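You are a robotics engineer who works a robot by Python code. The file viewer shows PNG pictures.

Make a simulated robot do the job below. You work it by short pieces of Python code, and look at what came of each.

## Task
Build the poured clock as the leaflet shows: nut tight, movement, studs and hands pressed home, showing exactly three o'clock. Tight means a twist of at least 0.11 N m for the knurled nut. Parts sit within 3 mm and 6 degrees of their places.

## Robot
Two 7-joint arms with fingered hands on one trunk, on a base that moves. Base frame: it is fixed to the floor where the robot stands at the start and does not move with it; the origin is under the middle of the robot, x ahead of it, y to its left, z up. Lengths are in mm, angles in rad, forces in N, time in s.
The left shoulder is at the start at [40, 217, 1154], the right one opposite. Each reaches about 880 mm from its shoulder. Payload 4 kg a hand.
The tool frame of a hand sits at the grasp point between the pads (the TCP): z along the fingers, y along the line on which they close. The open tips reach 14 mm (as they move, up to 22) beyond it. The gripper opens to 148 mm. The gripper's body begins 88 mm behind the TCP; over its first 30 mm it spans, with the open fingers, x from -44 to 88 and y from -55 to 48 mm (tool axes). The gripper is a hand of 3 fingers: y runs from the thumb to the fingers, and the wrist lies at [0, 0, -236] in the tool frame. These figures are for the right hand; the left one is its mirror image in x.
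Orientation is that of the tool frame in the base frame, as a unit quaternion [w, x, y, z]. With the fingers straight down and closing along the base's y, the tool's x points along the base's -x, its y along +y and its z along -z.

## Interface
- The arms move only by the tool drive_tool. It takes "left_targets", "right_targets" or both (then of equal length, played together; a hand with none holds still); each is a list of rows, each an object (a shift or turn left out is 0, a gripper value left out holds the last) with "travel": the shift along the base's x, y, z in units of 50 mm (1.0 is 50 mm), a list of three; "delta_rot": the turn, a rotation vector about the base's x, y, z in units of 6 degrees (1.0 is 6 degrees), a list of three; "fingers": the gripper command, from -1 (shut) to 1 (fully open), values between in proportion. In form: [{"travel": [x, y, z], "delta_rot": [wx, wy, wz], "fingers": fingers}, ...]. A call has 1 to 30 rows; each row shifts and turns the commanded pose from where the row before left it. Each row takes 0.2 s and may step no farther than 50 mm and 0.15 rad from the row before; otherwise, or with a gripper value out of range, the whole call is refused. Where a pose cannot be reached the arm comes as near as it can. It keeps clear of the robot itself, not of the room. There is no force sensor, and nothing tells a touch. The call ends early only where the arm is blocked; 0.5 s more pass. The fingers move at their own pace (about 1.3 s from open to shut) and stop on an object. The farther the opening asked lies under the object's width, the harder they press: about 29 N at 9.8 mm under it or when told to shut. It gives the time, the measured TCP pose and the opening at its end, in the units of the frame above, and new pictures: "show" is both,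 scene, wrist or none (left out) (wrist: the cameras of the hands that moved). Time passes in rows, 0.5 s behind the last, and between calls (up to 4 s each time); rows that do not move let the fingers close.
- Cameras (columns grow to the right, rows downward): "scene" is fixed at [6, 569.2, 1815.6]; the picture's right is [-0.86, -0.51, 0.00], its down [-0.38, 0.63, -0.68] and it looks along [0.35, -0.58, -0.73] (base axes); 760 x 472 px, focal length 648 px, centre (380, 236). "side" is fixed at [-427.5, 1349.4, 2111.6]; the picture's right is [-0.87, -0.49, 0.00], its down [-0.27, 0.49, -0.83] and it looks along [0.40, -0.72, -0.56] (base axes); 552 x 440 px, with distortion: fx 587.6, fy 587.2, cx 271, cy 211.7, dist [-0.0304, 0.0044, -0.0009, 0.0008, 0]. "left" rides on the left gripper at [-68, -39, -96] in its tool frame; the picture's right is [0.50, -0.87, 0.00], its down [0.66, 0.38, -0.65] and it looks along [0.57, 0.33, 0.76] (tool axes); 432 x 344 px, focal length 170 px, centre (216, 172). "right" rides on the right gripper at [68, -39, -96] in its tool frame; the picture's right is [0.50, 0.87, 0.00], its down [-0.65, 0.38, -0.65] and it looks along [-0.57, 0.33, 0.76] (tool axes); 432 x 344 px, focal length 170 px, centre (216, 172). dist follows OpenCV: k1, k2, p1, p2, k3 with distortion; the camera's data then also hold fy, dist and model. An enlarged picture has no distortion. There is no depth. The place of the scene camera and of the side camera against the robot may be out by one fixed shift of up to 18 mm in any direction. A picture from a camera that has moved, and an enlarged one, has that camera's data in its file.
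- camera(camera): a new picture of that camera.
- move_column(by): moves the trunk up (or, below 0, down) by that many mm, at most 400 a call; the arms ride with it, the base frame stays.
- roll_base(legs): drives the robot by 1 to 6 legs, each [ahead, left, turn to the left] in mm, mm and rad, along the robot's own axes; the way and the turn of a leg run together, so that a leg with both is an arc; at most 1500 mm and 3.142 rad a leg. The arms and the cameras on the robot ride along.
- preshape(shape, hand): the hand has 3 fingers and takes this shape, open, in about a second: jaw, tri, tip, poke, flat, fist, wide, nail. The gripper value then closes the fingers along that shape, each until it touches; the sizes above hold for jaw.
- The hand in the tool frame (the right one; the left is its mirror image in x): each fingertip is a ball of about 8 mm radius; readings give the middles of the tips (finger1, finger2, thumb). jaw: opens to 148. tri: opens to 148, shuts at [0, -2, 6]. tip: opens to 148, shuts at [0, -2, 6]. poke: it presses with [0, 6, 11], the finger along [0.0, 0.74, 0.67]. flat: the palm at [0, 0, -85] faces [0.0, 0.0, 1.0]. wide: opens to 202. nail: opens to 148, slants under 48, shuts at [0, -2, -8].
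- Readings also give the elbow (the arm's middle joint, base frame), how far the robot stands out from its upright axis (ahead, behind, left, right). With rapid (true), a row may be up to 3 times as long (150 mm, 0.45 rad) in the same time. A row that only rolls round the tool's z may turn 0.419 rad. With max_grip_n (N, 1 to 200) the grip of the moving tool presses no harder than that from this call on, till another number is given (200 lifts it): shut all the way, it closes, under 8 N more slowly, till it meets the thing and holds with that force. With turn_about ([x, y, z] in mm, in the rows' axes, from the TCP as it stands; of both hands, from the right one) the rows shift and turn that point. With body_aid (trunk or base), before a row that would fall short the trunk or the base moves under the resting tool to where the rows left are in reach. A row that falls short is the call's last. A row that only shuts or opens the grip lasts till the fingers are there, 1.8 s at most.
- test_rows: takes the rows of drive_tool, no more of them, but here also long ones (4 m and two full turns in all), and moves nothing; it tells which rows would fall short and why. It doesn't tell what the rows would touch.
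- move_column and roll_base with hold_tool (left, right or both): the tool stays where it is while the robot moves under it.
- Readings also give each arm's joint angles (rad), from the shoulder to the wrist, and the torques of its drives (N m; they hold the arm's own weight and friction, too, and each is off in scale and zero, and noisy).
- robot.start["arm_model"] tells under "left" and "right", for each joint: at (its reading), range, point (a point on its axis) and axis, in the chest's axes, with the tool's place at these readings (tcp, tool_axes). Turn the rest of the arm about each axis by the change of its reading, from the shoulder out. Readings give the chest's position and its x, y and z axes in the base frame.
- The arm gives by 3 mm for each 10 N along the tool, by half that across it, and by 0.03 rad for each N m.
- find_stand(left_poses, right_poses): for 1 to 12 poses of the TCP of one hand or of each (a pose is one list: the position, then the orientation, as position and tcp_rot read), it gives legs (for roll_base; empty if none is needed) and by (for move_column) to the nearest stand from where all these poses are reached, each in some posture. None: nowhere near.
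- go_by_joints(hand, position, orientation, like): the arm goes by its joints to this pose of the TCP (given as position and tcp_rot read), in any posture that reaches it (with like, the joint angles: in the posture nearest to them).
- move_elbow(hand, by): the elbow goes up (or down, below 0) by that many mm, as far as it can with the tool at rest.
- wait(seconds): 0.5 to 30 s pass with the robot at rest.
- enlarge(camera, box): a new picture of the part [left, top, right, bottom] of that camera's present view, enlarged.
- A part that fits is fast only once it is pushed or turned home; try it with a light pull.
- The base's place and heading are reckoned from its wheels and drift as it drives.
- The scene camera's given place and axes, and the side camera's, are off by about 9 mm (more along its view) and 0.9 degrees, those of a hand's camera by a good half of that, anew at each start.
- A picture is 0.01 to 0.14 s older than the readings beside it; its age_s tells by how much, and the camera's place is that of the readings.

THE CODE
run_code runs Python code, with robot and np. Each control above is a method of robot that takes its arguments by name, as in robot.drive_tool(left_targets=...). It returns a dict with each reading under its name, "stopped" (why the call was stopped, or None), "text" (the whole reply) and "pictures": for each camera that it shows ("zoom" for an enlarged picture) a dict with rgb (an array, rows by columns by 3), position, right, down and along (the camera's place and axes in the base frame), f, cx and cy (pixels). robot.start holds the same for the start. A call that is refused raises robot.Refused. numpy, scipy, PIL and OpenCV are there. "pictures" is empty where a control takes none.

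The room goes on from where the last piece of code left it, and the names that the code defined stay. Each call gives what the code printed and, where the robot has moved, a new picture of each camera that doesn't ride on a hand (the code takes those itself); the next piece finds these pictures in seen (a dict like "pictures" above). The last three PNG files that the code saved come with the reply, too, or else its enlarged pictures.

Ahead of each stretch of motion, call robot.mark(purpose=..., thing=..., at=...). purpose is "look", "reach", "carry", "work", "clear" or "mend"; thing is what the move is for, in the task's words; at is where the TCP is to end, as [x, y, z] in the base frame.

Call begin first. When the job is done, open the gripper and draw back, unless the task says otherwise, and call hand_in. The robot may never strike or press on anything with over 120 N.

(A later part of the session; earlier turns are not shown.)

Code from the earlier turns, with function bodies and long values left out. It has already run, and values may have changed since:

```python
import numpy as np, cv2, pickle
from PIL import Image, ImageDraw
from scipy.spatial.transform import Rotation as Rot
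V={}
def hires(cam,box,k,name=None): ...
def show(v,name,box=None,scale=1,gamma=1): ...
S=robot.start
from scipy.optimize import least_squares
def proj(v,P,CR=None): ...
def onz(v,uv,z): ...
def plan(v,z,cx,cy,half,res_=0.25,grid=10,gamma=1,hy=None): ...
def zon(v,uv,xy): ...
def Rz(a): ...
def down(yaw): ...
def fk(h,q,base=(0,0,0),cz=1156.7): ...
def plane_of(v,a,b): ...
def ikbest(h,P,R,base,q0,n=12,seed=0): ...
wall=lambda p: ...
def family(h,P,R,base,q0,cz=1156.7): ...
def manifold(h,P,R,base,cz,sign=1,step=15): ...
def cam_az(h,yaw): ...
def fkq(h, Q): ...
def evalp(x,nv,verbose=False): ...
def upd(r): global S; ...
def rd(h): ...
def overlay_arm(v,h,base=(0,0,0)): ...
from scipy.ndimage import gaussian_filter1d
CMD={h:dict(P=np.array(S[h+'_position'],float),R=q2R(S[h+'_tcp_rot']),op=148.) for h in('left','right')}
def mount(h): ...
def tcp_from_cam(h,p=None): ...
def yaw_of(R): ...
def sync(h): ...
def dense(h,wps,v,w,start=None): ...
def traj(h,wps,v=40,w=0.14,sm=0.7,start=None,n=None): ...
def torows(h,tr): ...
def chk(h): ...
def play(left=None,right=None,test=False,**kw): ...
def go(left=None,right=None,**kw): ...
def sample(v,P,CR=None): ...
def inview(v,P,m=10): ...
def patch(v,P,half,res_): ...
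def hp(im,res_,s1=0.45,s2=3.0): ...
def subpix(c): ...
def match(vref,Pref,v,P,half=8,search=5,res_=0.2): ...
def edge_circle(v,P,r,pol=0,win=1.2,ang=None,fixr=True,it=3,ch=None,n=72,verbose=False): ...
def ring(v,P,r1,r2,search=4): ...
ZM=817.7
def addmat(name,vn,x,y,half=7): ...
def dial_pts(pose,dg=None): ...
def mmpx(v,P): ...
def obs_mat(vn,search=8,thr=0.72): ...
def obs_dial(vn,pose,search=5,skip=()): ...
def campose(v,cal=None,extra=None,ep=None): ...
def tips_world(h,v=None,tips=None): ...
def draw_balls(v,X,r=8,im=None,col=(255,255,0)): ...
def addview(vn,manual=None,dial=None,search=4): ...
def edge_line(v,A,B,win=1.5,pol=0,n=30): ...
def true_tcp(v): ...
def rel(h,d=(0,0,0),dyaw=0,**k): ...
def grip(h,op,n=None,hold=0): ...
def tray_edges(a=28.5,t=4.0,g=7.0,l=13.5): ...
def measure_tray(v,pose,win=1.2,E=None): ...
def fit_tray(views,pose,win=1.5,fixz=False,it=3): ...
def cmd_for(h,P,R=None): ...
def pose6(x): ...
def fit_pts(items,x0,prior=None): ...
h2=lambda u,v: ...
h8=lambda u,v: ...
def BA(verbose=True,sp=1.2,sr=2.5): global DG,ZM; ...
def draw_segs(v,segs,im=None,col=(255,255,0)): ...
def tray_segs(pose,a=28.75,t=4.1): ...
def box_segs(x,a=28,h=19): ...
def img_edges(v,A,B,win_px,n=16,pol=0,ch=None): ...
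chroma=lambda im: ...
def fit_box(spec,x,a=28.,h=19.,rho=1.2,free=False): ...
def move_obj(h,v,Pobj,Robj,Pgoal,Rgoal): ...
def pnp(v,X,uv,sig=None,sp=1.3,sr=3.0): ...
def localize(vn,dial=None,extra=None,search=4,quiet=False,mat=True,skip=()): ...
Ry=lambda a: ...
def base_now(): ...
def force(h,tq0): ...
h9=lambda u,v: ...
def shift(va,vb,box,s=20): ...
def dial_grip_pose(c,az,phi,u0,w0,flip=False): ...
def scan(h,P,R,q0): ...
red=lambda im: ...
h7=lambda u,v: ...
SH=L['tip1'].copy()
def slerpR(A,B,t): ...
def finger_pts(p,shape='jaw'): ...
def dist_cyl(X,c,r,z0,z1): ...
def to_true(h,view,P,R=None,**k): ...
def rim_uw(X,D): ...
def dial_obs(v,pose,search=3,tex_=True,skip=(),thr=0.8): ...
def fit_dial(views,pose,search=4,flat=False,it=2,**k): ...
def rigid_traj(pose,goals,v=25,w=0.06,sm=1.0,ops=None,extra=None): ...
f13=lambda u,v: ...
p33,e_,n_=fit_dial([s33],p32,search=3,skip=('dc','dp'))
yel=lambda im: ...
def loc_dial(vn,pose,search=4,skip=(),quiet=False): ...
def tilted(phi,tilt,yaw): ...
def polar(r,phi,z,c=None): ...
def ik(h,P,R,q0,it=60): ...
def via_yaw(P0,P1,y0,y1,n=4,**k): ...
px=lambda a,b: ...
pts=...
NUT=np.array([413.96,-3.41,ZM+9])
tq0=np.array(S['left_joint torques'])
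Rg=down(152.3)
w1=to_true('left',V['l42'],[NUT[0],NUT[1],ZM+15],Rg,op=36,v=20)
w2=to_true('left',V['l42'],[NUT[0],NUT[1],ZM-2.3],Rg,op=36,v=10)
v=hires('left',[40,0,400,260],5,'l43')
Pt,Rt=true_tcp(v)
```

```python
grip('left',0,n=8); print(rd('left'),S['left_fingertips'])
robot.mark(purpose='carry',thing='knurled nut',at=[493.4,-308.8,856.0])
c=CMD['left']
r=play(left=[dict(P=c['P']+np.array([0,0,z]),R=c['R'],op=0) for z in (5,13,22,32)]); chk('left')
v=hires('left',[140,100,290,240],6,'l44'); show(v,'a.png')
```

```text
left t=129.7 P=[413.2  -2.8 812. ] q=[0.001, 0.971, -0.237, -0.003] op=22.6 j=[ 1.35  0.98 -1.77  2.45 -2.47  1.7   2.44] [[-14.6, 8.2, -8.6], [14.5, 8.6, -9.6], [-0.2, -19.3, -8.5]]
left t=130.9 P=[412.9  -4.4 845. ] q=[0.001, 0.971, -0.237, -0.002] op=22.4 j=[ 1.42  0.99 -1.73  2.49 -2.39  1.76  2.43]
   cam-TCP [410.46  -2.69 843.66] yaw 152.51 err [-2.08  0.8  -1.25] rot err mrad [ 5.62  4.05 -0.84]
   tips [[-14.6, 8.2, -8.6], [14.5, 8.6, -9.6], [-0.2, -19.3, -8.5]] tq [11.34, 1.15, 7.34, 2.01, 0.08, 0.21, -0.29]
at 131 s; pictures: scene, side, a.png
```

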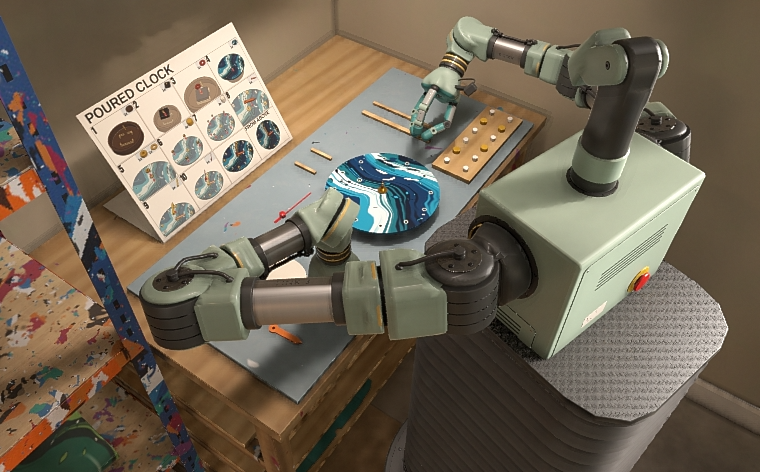

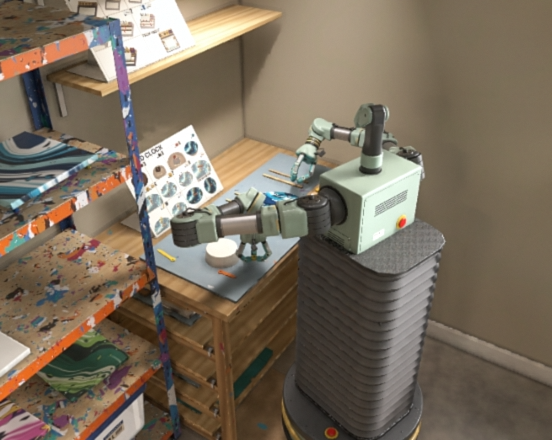

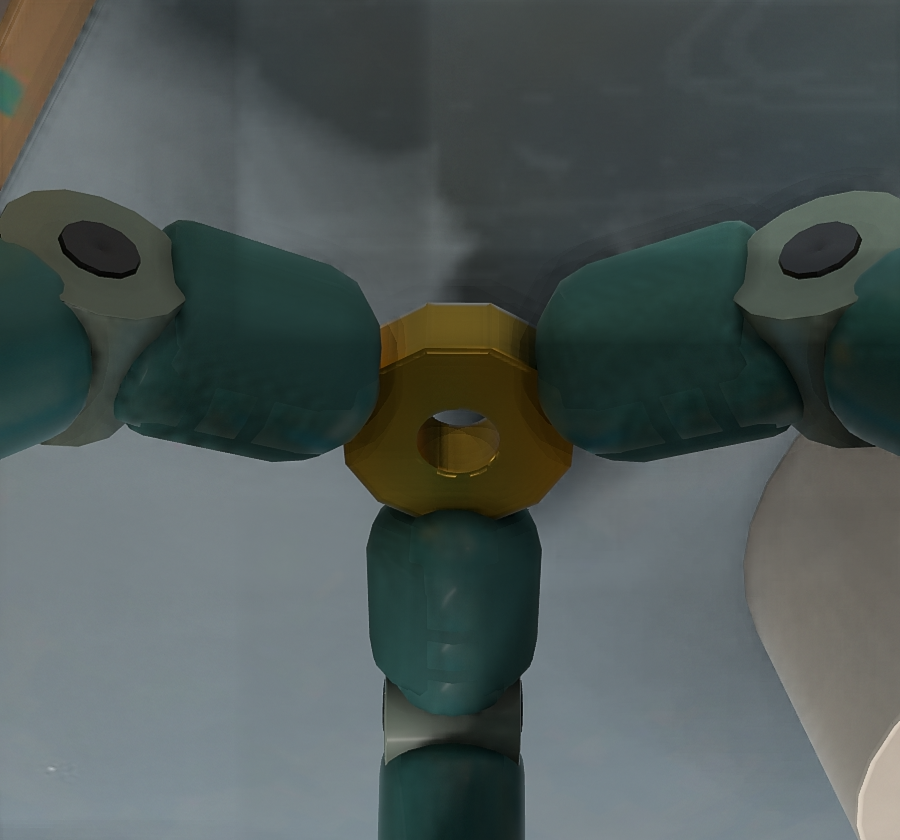

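```python
Rg=down(187)
t=traj('left',[dict(P=[424,-50,892],R=down(157)),dict(P=[SH[0]-4,SH[1]+16,898],R=Rg),dict(P=[SH[0],SH[1],880.5],R=Rg,v=15)],v=40)
print(len(t)); r=go(left=t); chk('left')
v=hires('left',[0,0,432,260],5,'l45'); s=hires('scene',[320,135,450,250],6,'sc45'); r_=hires('right',[150,0,350,200],6,'r45')
loc_dial('l45',p33); loc_dial('r45',p33); print(true_tcp(v))
show(v,'a.png',box=(930,640,1230,980),scale=3,gamma=0.7); show(s,'b.png'); show(r_,'c.png',scale=0.8)
```

```text
12
left t=134.1 P=[ 495.3 -308.1  880.7] q=[0.002, 0.998, 0.059, 0.001] op=21.8 j=[ 1.48  0.15 -1.55  1.54 -2.29  1.9   2.81]
   cam-TCP [ 494.55 -307.74  880.39] yaw -173.20 err [ 1.13  1.06 -0.11] rot err mrad [-3.14  0.16 -3.54]
   tips [[-14.6, 8.2, -8.6], [14.5, 8.6, -9.6], [-0.2, -19.3, -8.5]] tq [18.32, -0.35, 9.97, 1.68, 0.0, 0.16, -0.16]
l45 n 35 med 0.04 max 0.50 e [ 2.19 -0.23 -0.19 -0.02  0.9  -0.66]
r45 n 40 med 0.05 max 0.16 e [ 2.01  2.44  1.06 -0.27  3.7   0.42]
(array([ 496.64, -308.01,  880.14]), array([[ 0.99,  0.12, -0.  ],
       [ 0.12, -0.99, -0.  ],
       [-0.  ,  0.  , -1.  ]]))
at 134 s; pictures: scene, side, a.png, b.png, c.png
```

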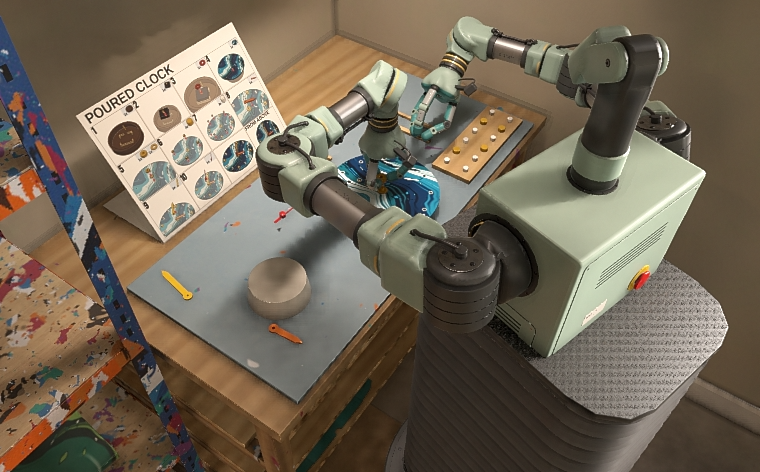

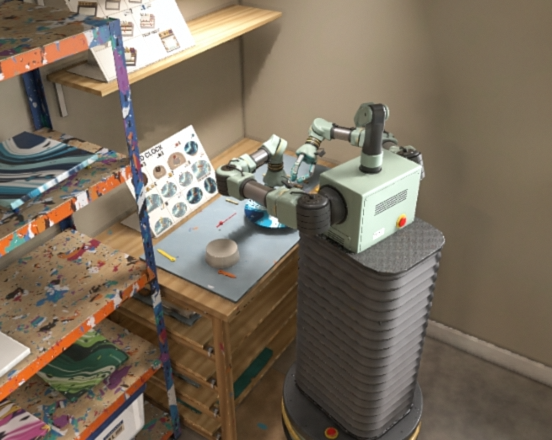

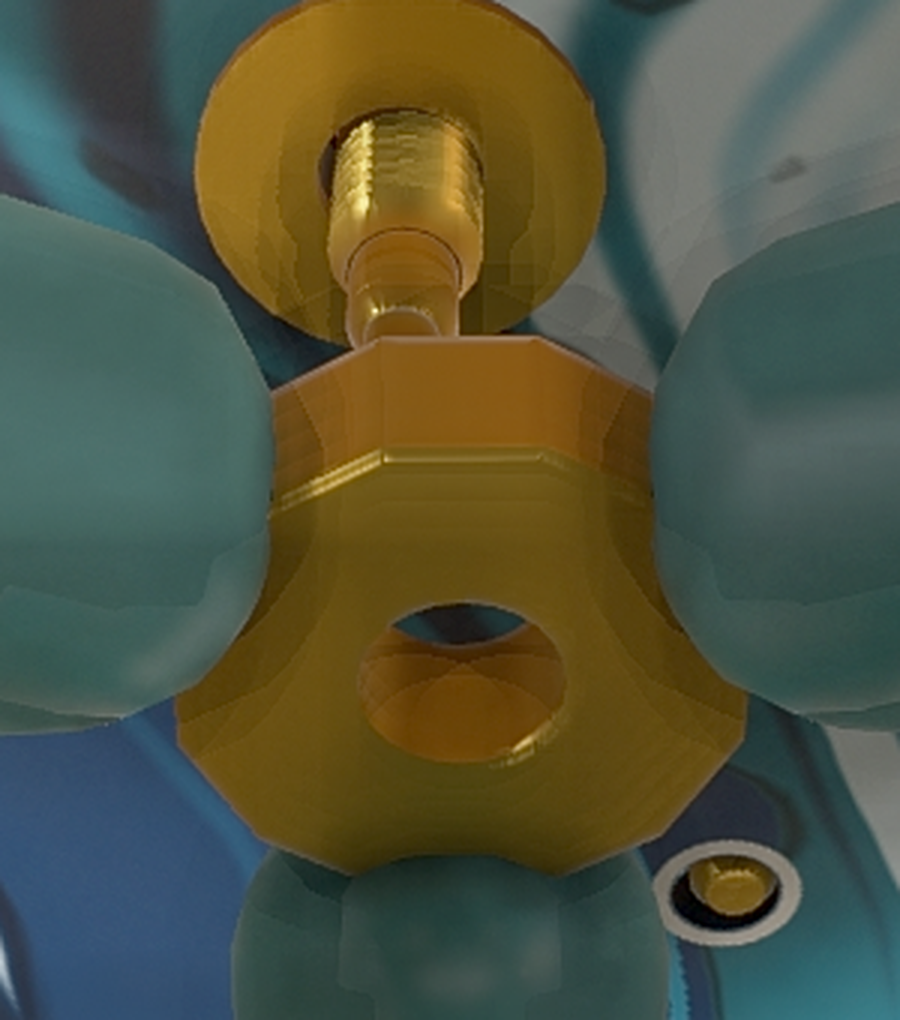

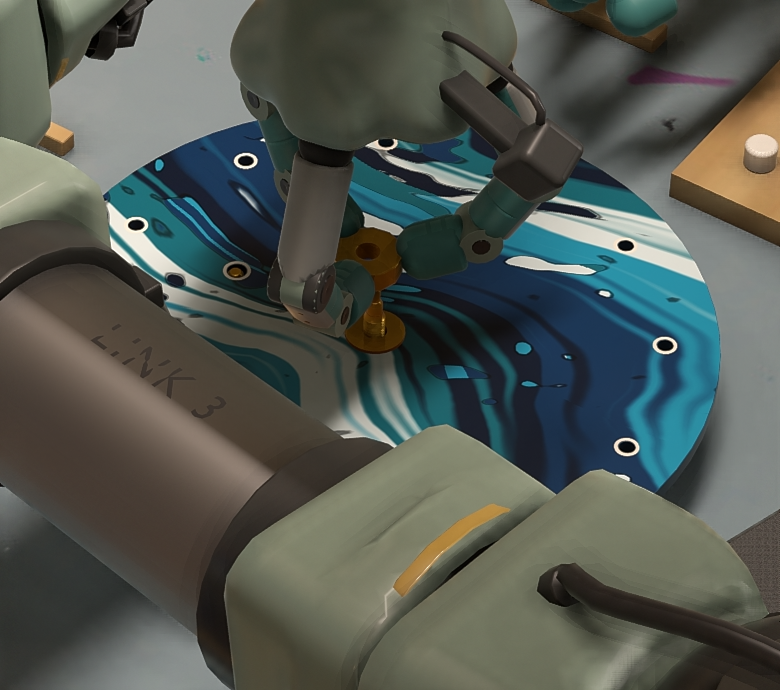

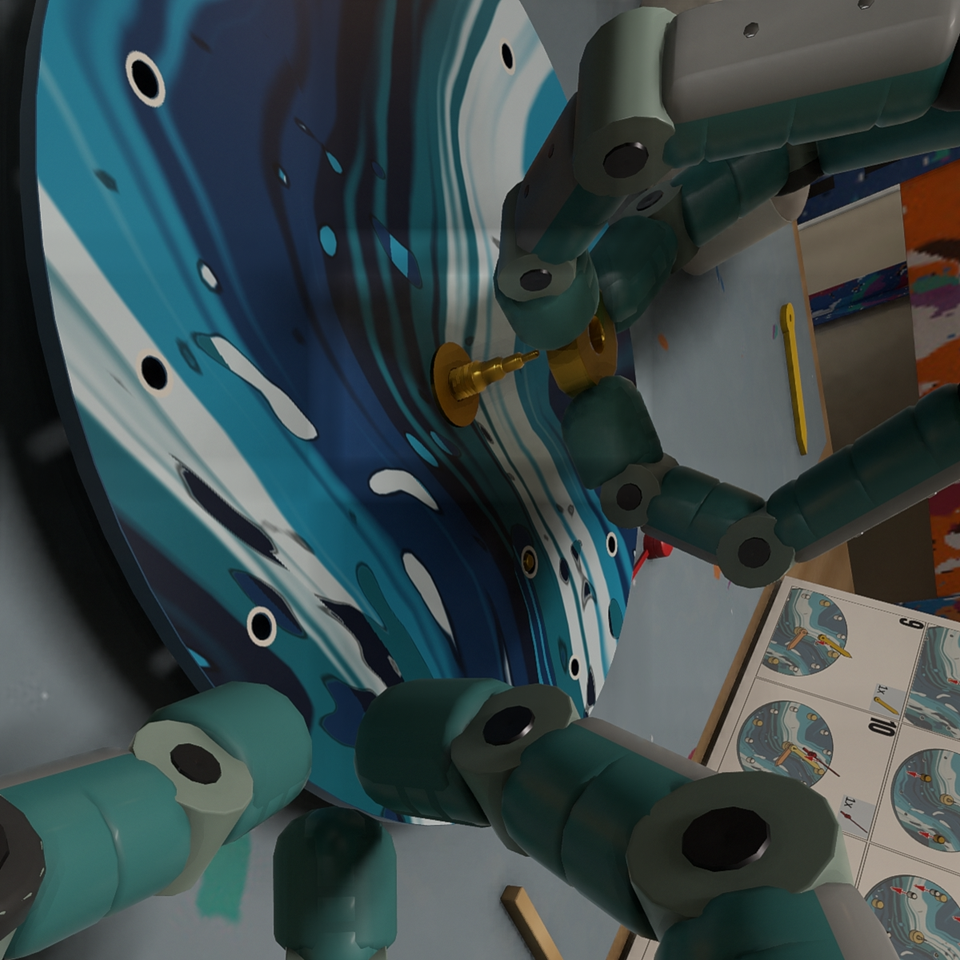

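```python
def circ(v,P,r,R=np.eye(3),n=48):
    a=np.linspace(0,2*np.pi,n+1); return proj(v,P+(np.c_[np.cos(a),np.sin(a),0*a]*r)@R.T)
def overlay(v,curves,center,half,scale,gamma=0.7,cols=None):
    c=np.array(center); x0,y0=int(c[0]-half),int(c[1]-half)
    im=Image.fromarray((255*(v['rgb']/255.)**gamma).astype(np.uint8)).crop((x0,y0,x0+2*half,y0+2*half)).resize((int(2*half*scale),)*2,Image.LANCZOS)
    im=np.array(im); ov=im.copy()
    for i,cv_ in enumerate(curves):
        col=(cols[i] if cols else [(0,255,255),(255,0,255),(0,255,0),(255,255,255)][i%4])
        cv2.polylines(ov,[(((cv_-[x0,y0])*scale-0.5)*16).round().astype(np.int32)],False,col,1,cv2.LINE_AA,4)
    return cv2.addWeighted(im,0.4,ov,0.6,0),(x0,y0)
def nut_curves(v,P,R):
    a=np.radians(15+30*np.arange(13)); poly=np.c_[np.cos(a),np.sin(a),0*a]*12.42
    return [circ(v,P,4.4,R),circ(v,P-9*R[:,2],4.4,R),proj(v,P+(poly-[0,0,0.5])@R.T),proj(v,P+(poly-[0,0,8.6])@R.T)]
v=V['l45']; s=V['sc45']; r_=V['r45']
uvl=(930+462/3,640+681/3)
Pt,Rt=true_tcp(v); N=onz(v,uvl,Pt[2]+11.6); print(N)
Rn=Rz(np.radians(187))
ims=[overlay(w,nut_curves(w,N,Rn),proj(w,N-[0,0,4]),h,k)[0] for w,h,k in((v,130,3.5),(s,45,10),(r_,65,7))]
for im,n in zip(ims,'abc'): Image.fromarray(im).save(n+'.png')
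```

```text
[ 494.99 -306.22  891.74]
at 134 s; pictures: a.png, b.png, c.png
```

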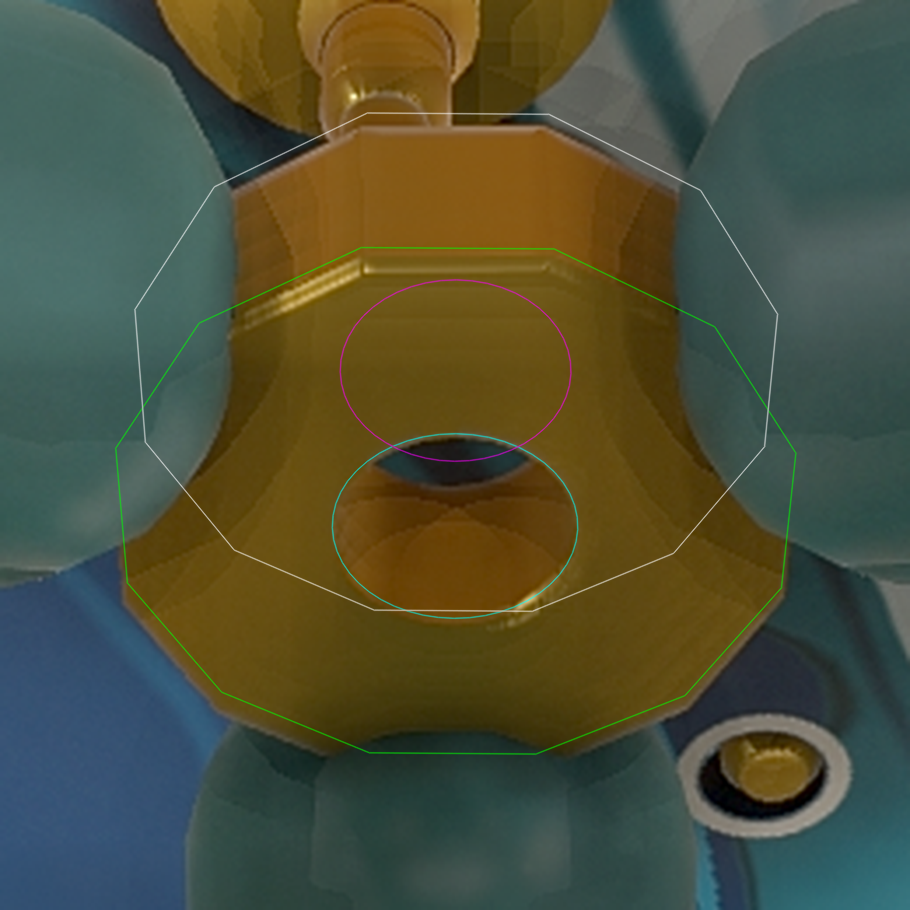

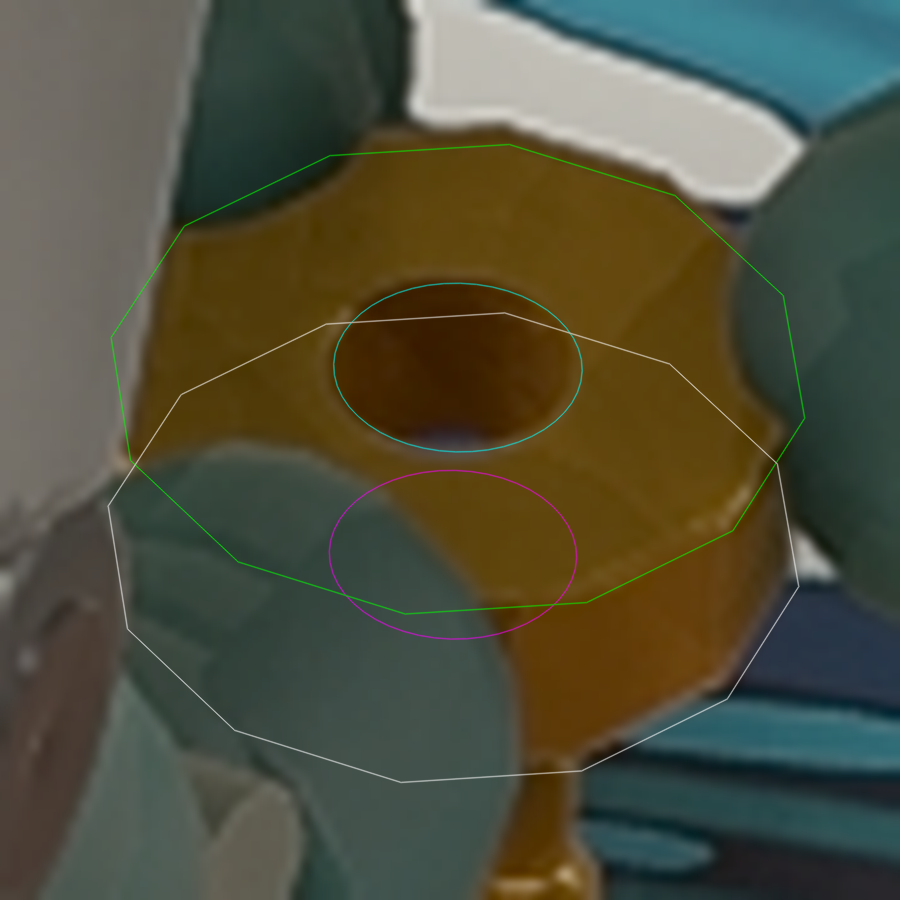

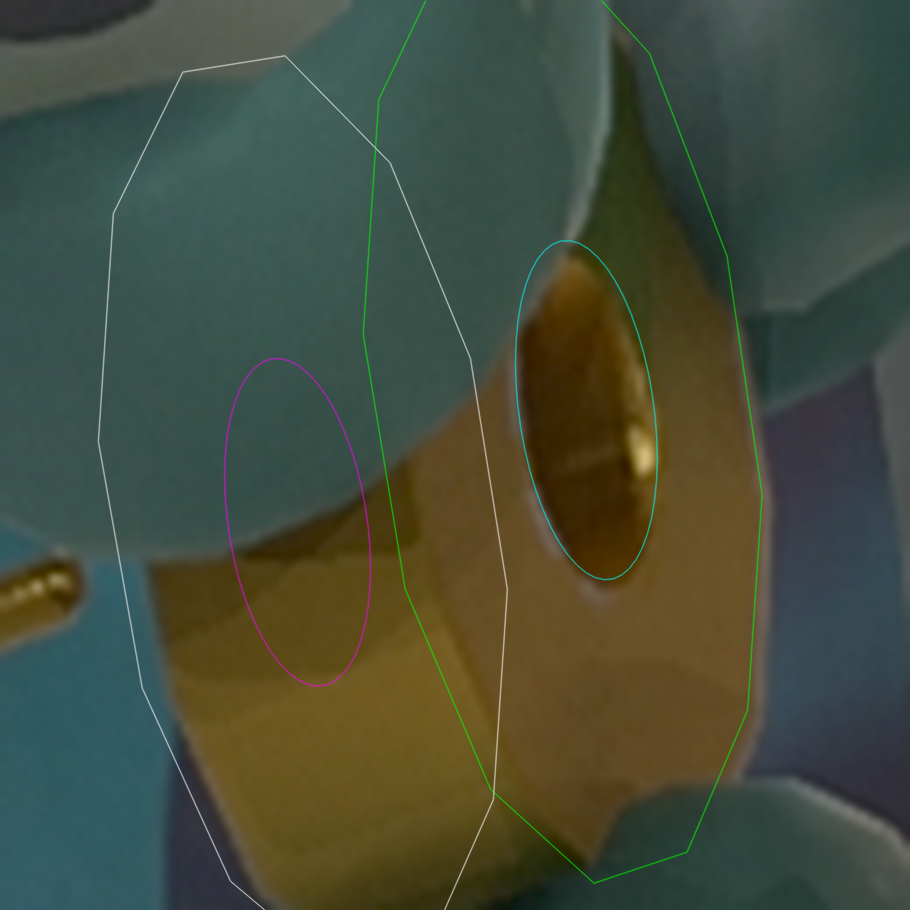

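```python
N=np.array([495.2,-306.3,891.8]); Pt,Rt=true_tcp(V['l45']); Nt=Rt.T@(N-Pt); print(Nt)
d=np.array([SH[0],SH[1],889.5])-N
t=traj('left',[rel('left',d,n=1.5),rel('left',d+[0,0,-19],v=7)],sm=0.4); print(len(t)); go(left=t); chk('left')
def nutlook(i,P=None,show_=True,yaw=None):
    v=hires('left',[30,0,402,250],5,'l%d'%i); s=hires('scene',[320,135,450,250],6,'sc%d'%i); r_=hires('right',[150,0,350,200],6,'r%d'%i)
    pd,res,n=fit_dial([s],PD,flat=True); print('dial',pd[:3],'yaw %.2f'%np.degrees(pd[3]),n)
    loc_dial('l%d'%i,pd); loc_dial('r%d'%i,pd); Pt,Rt=true_tcp(v); N=Pt+Rt@Nt
    print('tcp',Pt,'nut top if held',N,'tilt mrad',(Rt[:2,2]*1000).round(1))
    return pd,N,Pt,Rt
def nutshow(i,N,yaw):
    Rn=Rz(np.radians(yaw))
    for (w,h,k),n in zip(((V['l%d'%i],150,3),(V['sc%d'%i],56,8),(V['r%d'%i],90,5)),'abc'):
        Image.fromarray(overlay(w,nut_curves(w,N,Rn)[::2]+nut_curves(w,N,Rn)[3:],proj(w,N-[0,0,4]),h,k)[0]).save(n+'.png')
PD=p33.copy(); pd,N,Pt,Rt=nutlook(46); nutshow(46,N,187)
```

```text
[ -1.25  -1.83 -11.67]
6
left t=135.7 P=[ 491.2 -310.8  859.7] q=[0.002, 0.998, 0.059, 0.0] op=21.8 j=[ 1.44  0.15 -1.56  1.53 -2.31  1.87  2.83]
   cam-TCP [ 491.64 -310.56  859.46] yaw -173.19 err [-0.    0.73  0.26] rot err mrad [-4.62  2.47 -3.25]
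   tips [[-14.6, 8.2, -8.6], [14.5, 8.6, -9.6], [-0.2, -19.3, -8.5]] tq [17.94, -0.21, 9.71, 1.43, -0.09, -0.02, -0.2]
dial [ 493.17 -309.28  850.47] yaw -1.90 [26]
l46 n 36 med 0.04 max 0.26 e [ 1.7   0.23 -0.69  2.6   2.17 -2.76]
r46 n 36 med 0.06 max 0.41 e [ 1.84  2.44  0.97 -0.12  4.97 -1.65]
tcp [ 493.06 -310.27  858.55] nut top if held [ 491.66 -308.57  870.22] tilt mrad [-4.7 -2. ]
at 136 s; pictures: scene, side, a.png, b.png, c.png
```

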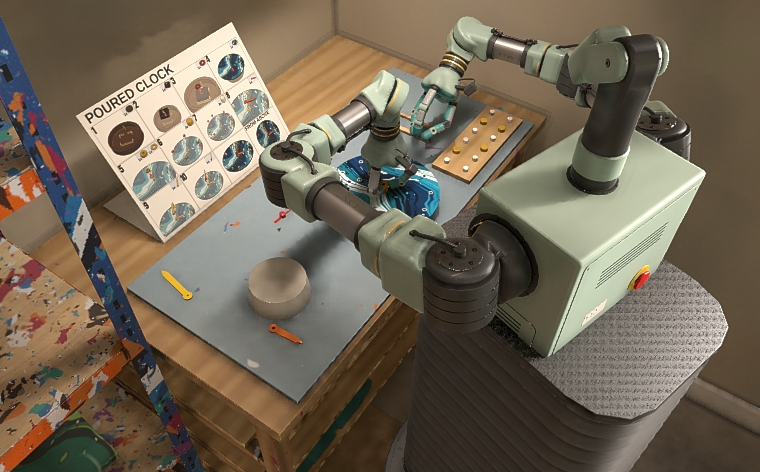

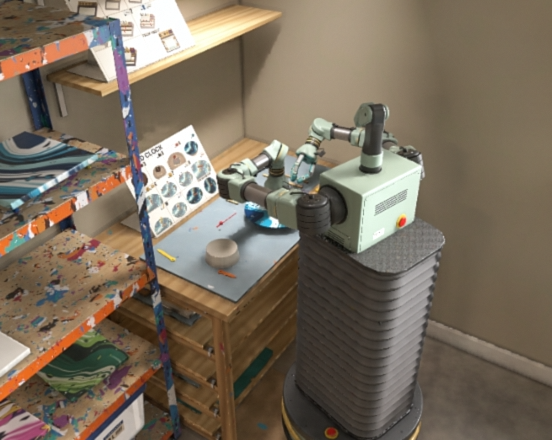

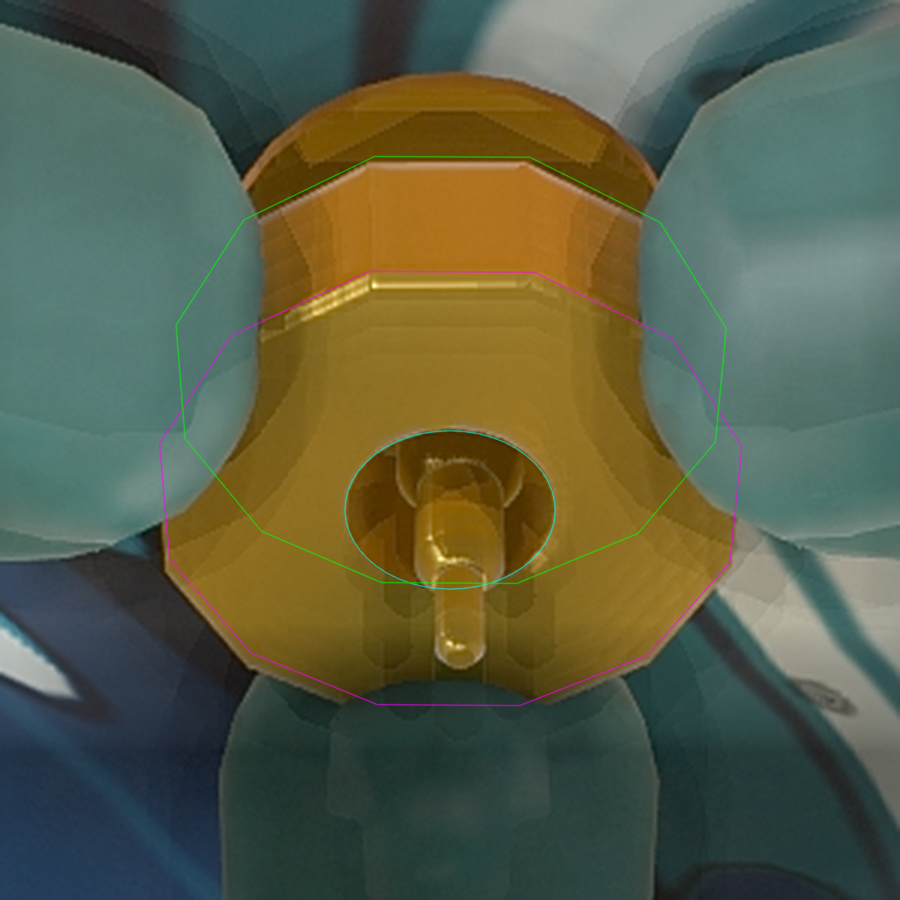

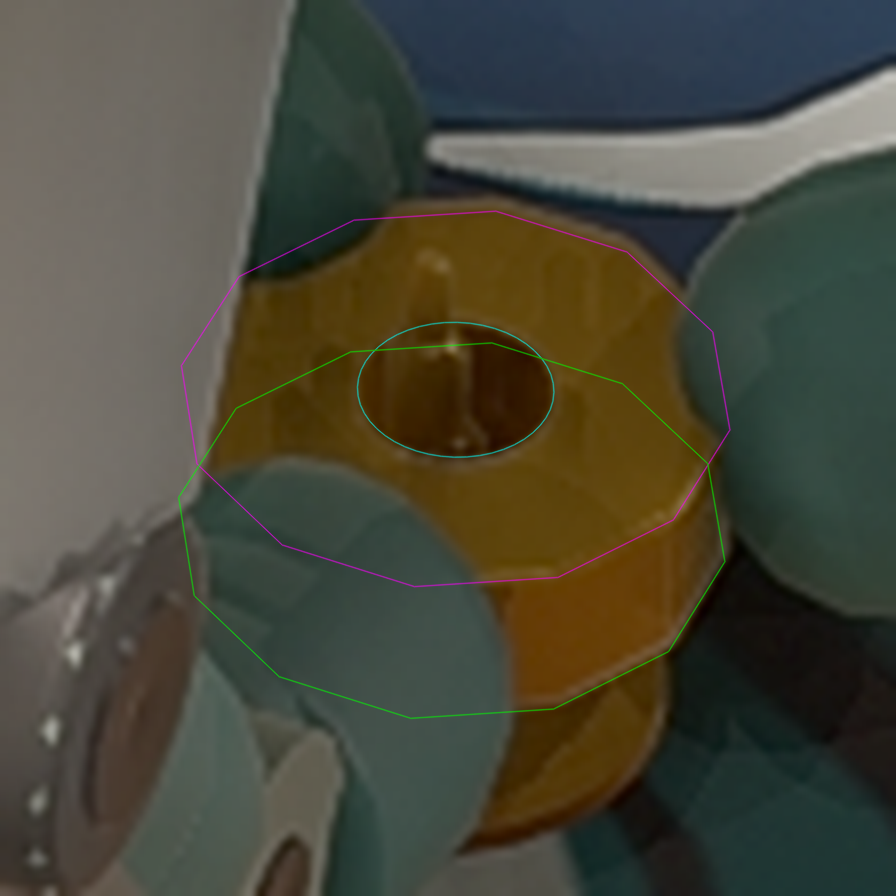

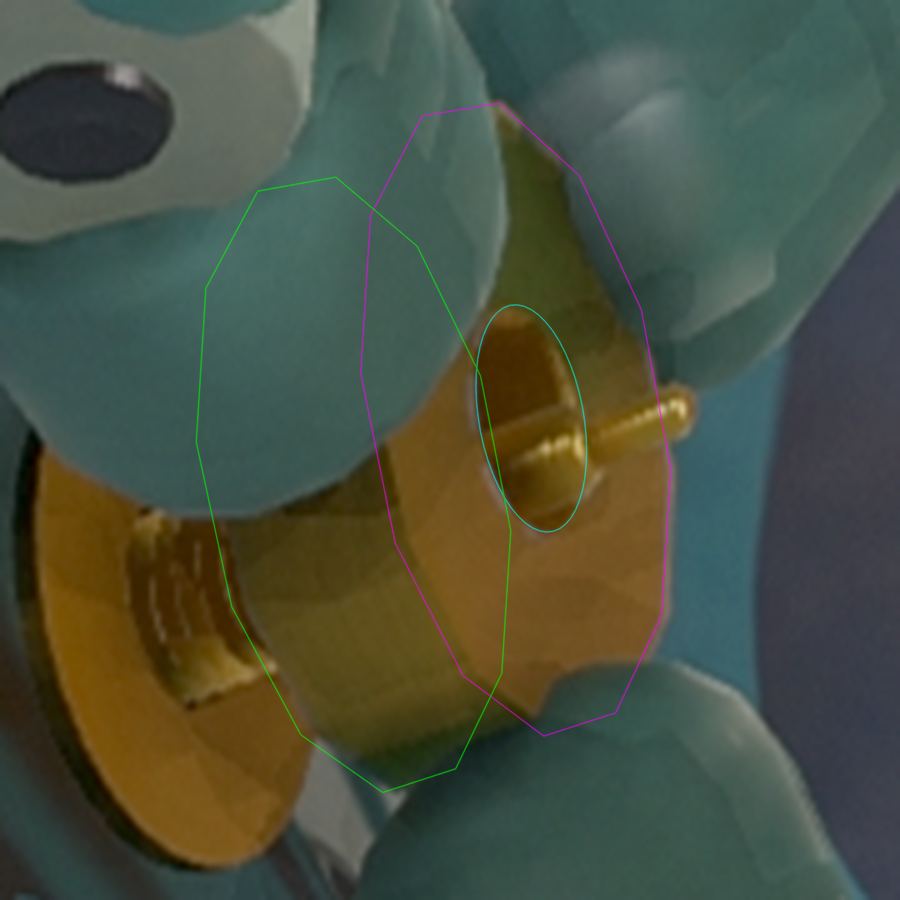

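```python
tq0=np.array(S['left_joint torques'])
t=traj('left',[rel('left',(1.75,-0.3,-0.5),n=1.5),rel('left',(1.75,-0.3,-3.5),v=2)],sm=0.3); print(len(t)); go(left=t); chk('left'); print(force('left',tq0))
pd,N,Pt,Rt=nutlook(47); nutshow(47,N,187)
```

```text
4
left t=136.8 P=[ 494.9 -312.6  855. ] q=[0.002, 0.998, 0.059, 0.001] op=20.7 j=[ 1.43  0.14 -1.56  1.52 -2.31  1.87  2.82]
   cam-TCP [ 492.19 -310.34  856.21] yaw -173.07 err [-1.21  1.25  0.51] rot err mrad [-3.85  1.57 -1.29]
   tips [[-14.6, 8.2, -8.6], [16.2, 7.7, -9.0], [-0.2, -18.5, -8.2]] tq [18.05, -0.05, 9.28, 1.99, -0.28, -0.21, -0.15]
[ 0.68 -1.45 -0.65]
dial [ 493.16 -309.29  850.47] yaw -1.79 [26]
l47 n 36 med 0.03 max 0.10 e [ 2.75 -0.66 -1.    0.4  -0.52 -3.  ]
r47 n 35 med 0.05 max 0.86 e [ 2.02  2.37  1.01 -0.67  3.61  0.69]
tcp [ 494.9  -311.16  855.23] nut top if held [ 493.46 -309.45  866.89] tilt mrad [-1.1 -3.4]
at 137 s; pictures: scene, side, a.png, b.png, c.png
```

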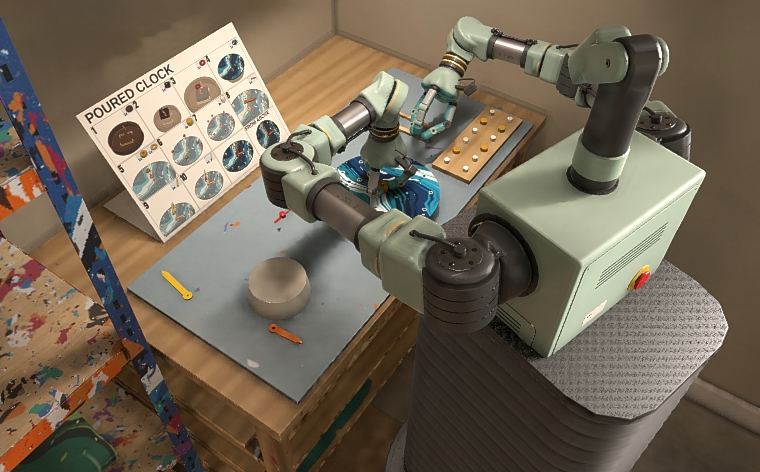

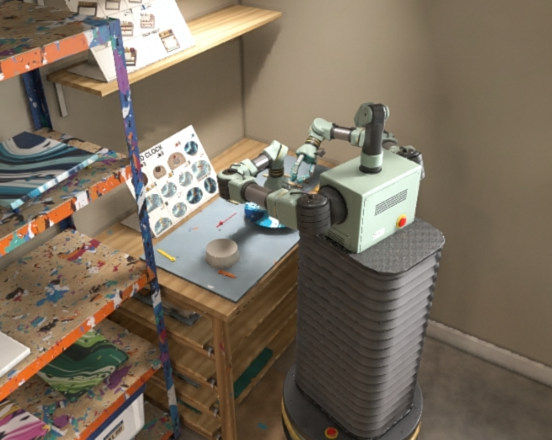

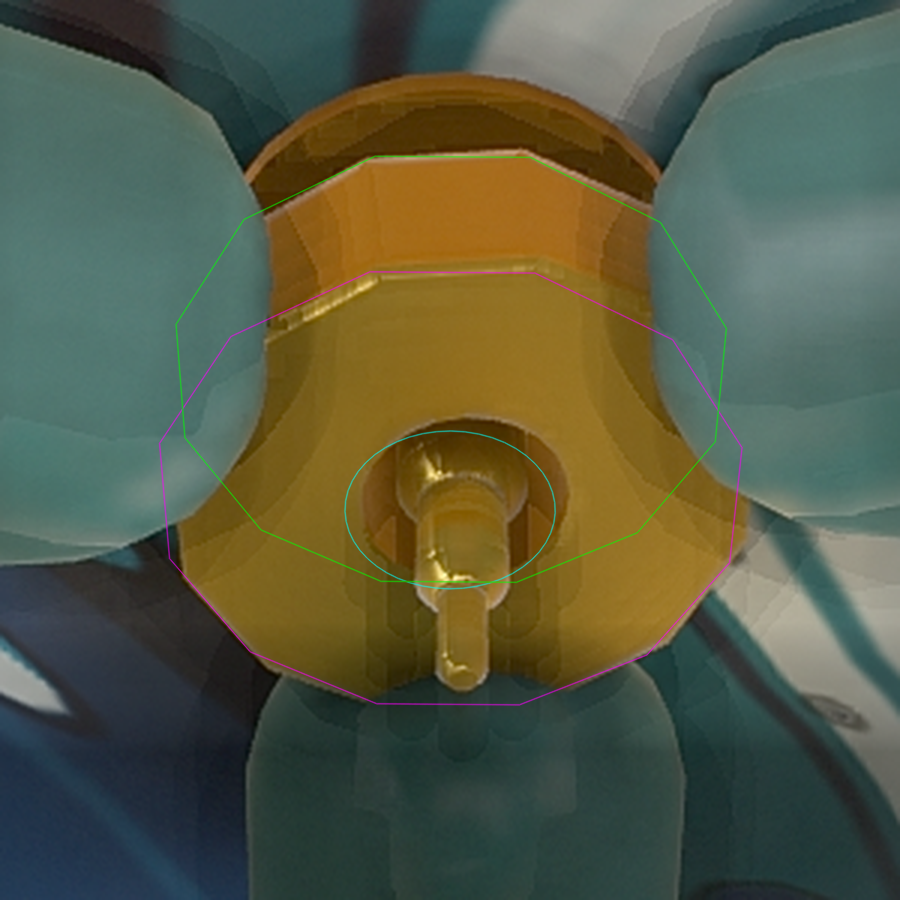

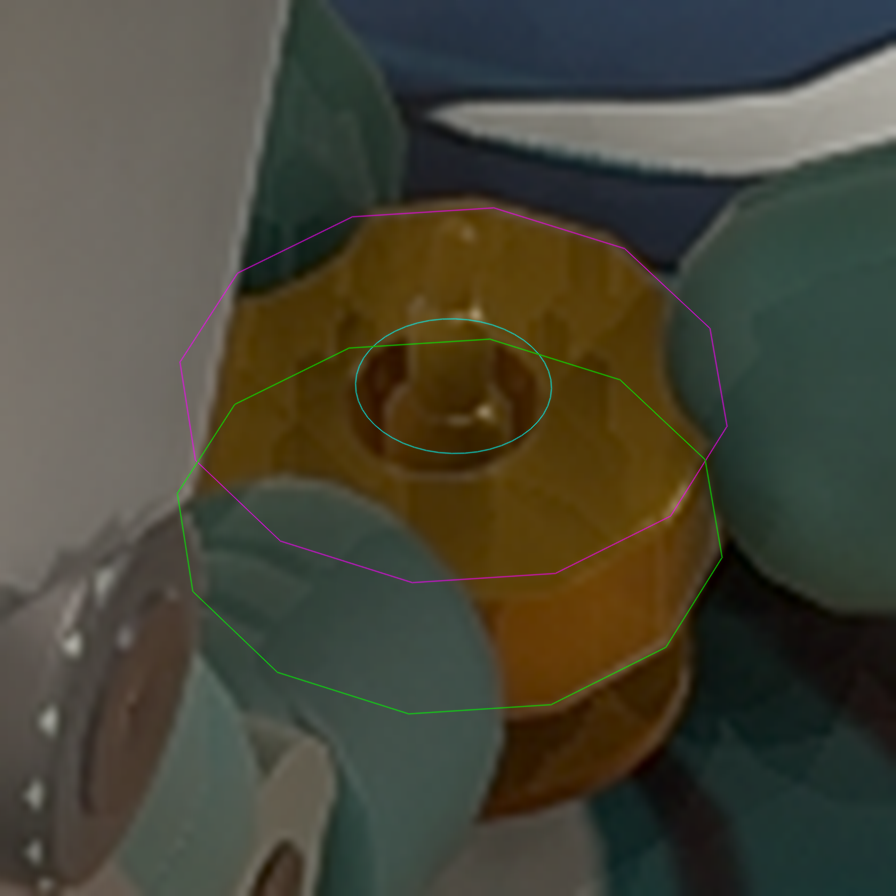

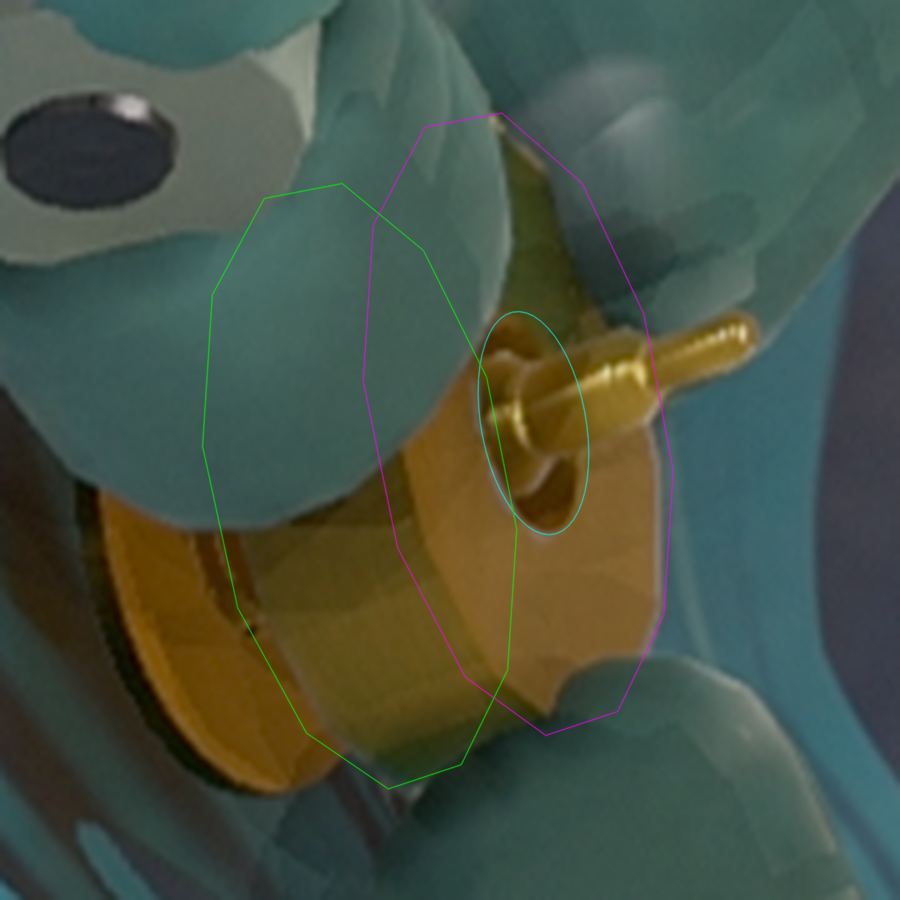

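```python
from scipy.ndimage import map_coordinates
def samp_uv(v,uv):
    im=v['rgb']; return np.stack([map_coordinates(im[...,c].astype(np.float32),[uv[...,1]-.5,uv[...,0]-.5],order=1,mode='nearest') for c in range(3)],-1)
def isgold(c): return (c[...,0]>c[...,1]*1.08)&(c[...,1]>c[...,2]*1.2)
def nut_edges(C,H=8.6,RA=12.0):
    """edge samples (point, tangent) in nut frame seen from C (nut frame); origin at top centre"""
    E=[]; Rv=RA/np.cos(np.pi/12)
    for k in range(12):
        a=np.radians(30*k); n=np.array([np.cos(a),np.sin(a),0]); t=np.array([-n[1],n[0],0])
        front=(C-n*RA)@n>0
        for u in(-2,-1,0,1,2):
            if front: E.append((n*(RA-0.15)+t*u+[0,0,-H+0.1],t))
            else: E.append((n*(RA-0.15)+t*u+[0,0,-0.15],t))
    for a in np.radians(np.arange(0,360,10)):
        n=np.array([np.cos(a),np.sin(a),0]); E.append((n*4.42,np.array([-n[1],n[0],0])))
    return np.array([e[0] for e in E]),np.array([e[1] for e in E])
def fit_edges(views,x,edges,mask=isgold,wins=(1.0,0.6,0.35),prior=(0.01,0.01,0.01,0.1,0.1,0.1),verbose=True):
    x=np.array(x,float); x0=x.copy()
    Rf=lambda x:Rot.from_rotvec([x[4],x[5],0]).as_matrix()@Rz(x[3])
    for win in wins:
        obs=[]
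        for v in views:
            R=Rf(x); C=campose(v)[0]; P,Tn=edges(R.T@(C-x[:3])); X=P@R.T+x[:3]
            uv=proj(v,X); tv=proj(v,X+0.1*Tn@R.T)-uv; tv/=np.linalg.norm(tv,axis=1)[:,None]; nv=np.c_[-tv[:,1],tv[:,0]]
            mp=mmpx(v,x[:3]); ts=np.arange(-win-0.4,win+0.41,0.04)
            c=np.mean([samp_uv(v,uv[:,None]+nv[:,None]*(ts/mp)[None,:,None]+tv[:,None]*o/mp) for o in(-0.3,0,0.3)],0)
            g=np.linalg.norm(gaussian_filter1d(np.log(c+12),3,axis=1,order=1),axis=2)[:,10:-10]; i=g.argmax(1); k=np.arange(len(i))
            ok=(i>0)&(i<g.shape[1]-1)&(g.max(1)>0.012)&(mask(c[k,i+2])|mask(c[k,i+18]))
            obs.append((v,P[ok],(uv+nv*(ts[10:-10][i]/mp)[:,None])[ok],nv[ok],mp))
        def res(x):
            R=Rf(x); return np.r_[np.concatenate([((proj(v,P@R.T+x[:3])-u)*n).sum(1)*mp for v,P,u,n,mp in obs]),(x-x0)*prior]
        s=least_squares(res,x,loss='cauchy',f_scale=0.06+0.1*win); x=s.x
    if verbose: print('pos',x[:3],'yaw %.1f'%np.degrees(x[3]),'tilt deg',np.degrees(x[4:]),'n',[len(o[1]) for o in obs],'med %.3f'%np.median(np.abs(s.fun[:-6])))
    return x,Rf(x)
for i,P in((45,[495.2,-306.3,891.8]),(46,[491.66,-308.57,870.22]),(47,[493.46,-308.9,866.6])):
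    for H in(8.0,8.5,9.0):
        x,R=fit_edges([V['l%d'%i],V['sc%d'%i],V['r%d'%i]],P+[np.radians(187),0,0],lambda C:nut_edges(C,H))
def nutshow2(i,x,R,H=8.6):
    for (w,h,k),n in zip(((V['l%d'%i],150,3),(V['sc%d'%i],56,8),(V['r%d'%i],90,5)),'abc'):
        a=np.radians(15+30*np.arange(13)); poly=np.c_[np.cos(a),np.sin(a),0*a]*12.3
        cs=[circ(w,x[:3],4.42,R),proj(w,x[:3]+(poly-[0,0,0.15])@R.T),proj(w,x[:3]+(poly-[0,0,H-0.1])@R.T)]
        Image.fromarray(overlay(w,cs,proj(w,x[:3]-[0,0,4]),h,k)[0]).save(n+'.png')
nutshow2(47,x,R,9)
```

```text
pos [ 495.24 -306.35  891.76] yaw 189.1 tilt deg [-1.45 -0.2 ] n [61, 58, 46] med 0.117
pos [ 495.19 -306.34  891.79] yaw 189.7 tilt deg [-1.61 -0.39] n [68, 54, 53] med 0.101
pos [ 495.31 -306.37  891.79] yaw 188.7 tilt deg [-1.7  -1.75] n [62, 56, 41] med 0.106
pos [ 491.67 -308.73  870.24] yaw 185.3 tilt deg [-3.08 -0.18] n [55, 47, 49] med 0.066
pos [ 491.62 -308.72  870.24] yaw 185.4 tilt deg [-2.95 -0.2 ] n [63, 54, 53] med 0.079
pos [ 491.66 -308.7   870.29] yaw 185.5 tilt deg [-3.19  0.03] n [64, 54, 53] med 0.061
pos [ 493.6  -308.96  866.42] yaw 186.7 tilt deg [-6.33  0.  ] n [59, 47, 46] med 0.084
pos [ 493.52 -308.97  866.42] yaw 186.4 tilt deg [-6.08  0.08] n [69, 57, 48] med 0.096
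pos [ 493.65 -308.88  866.49] yaw 188.1 tilt deg [-5.84 -1.21] n [75, 56, 45] med 0.086
at 137 s; pictures: a.png, b.png, c.png
```

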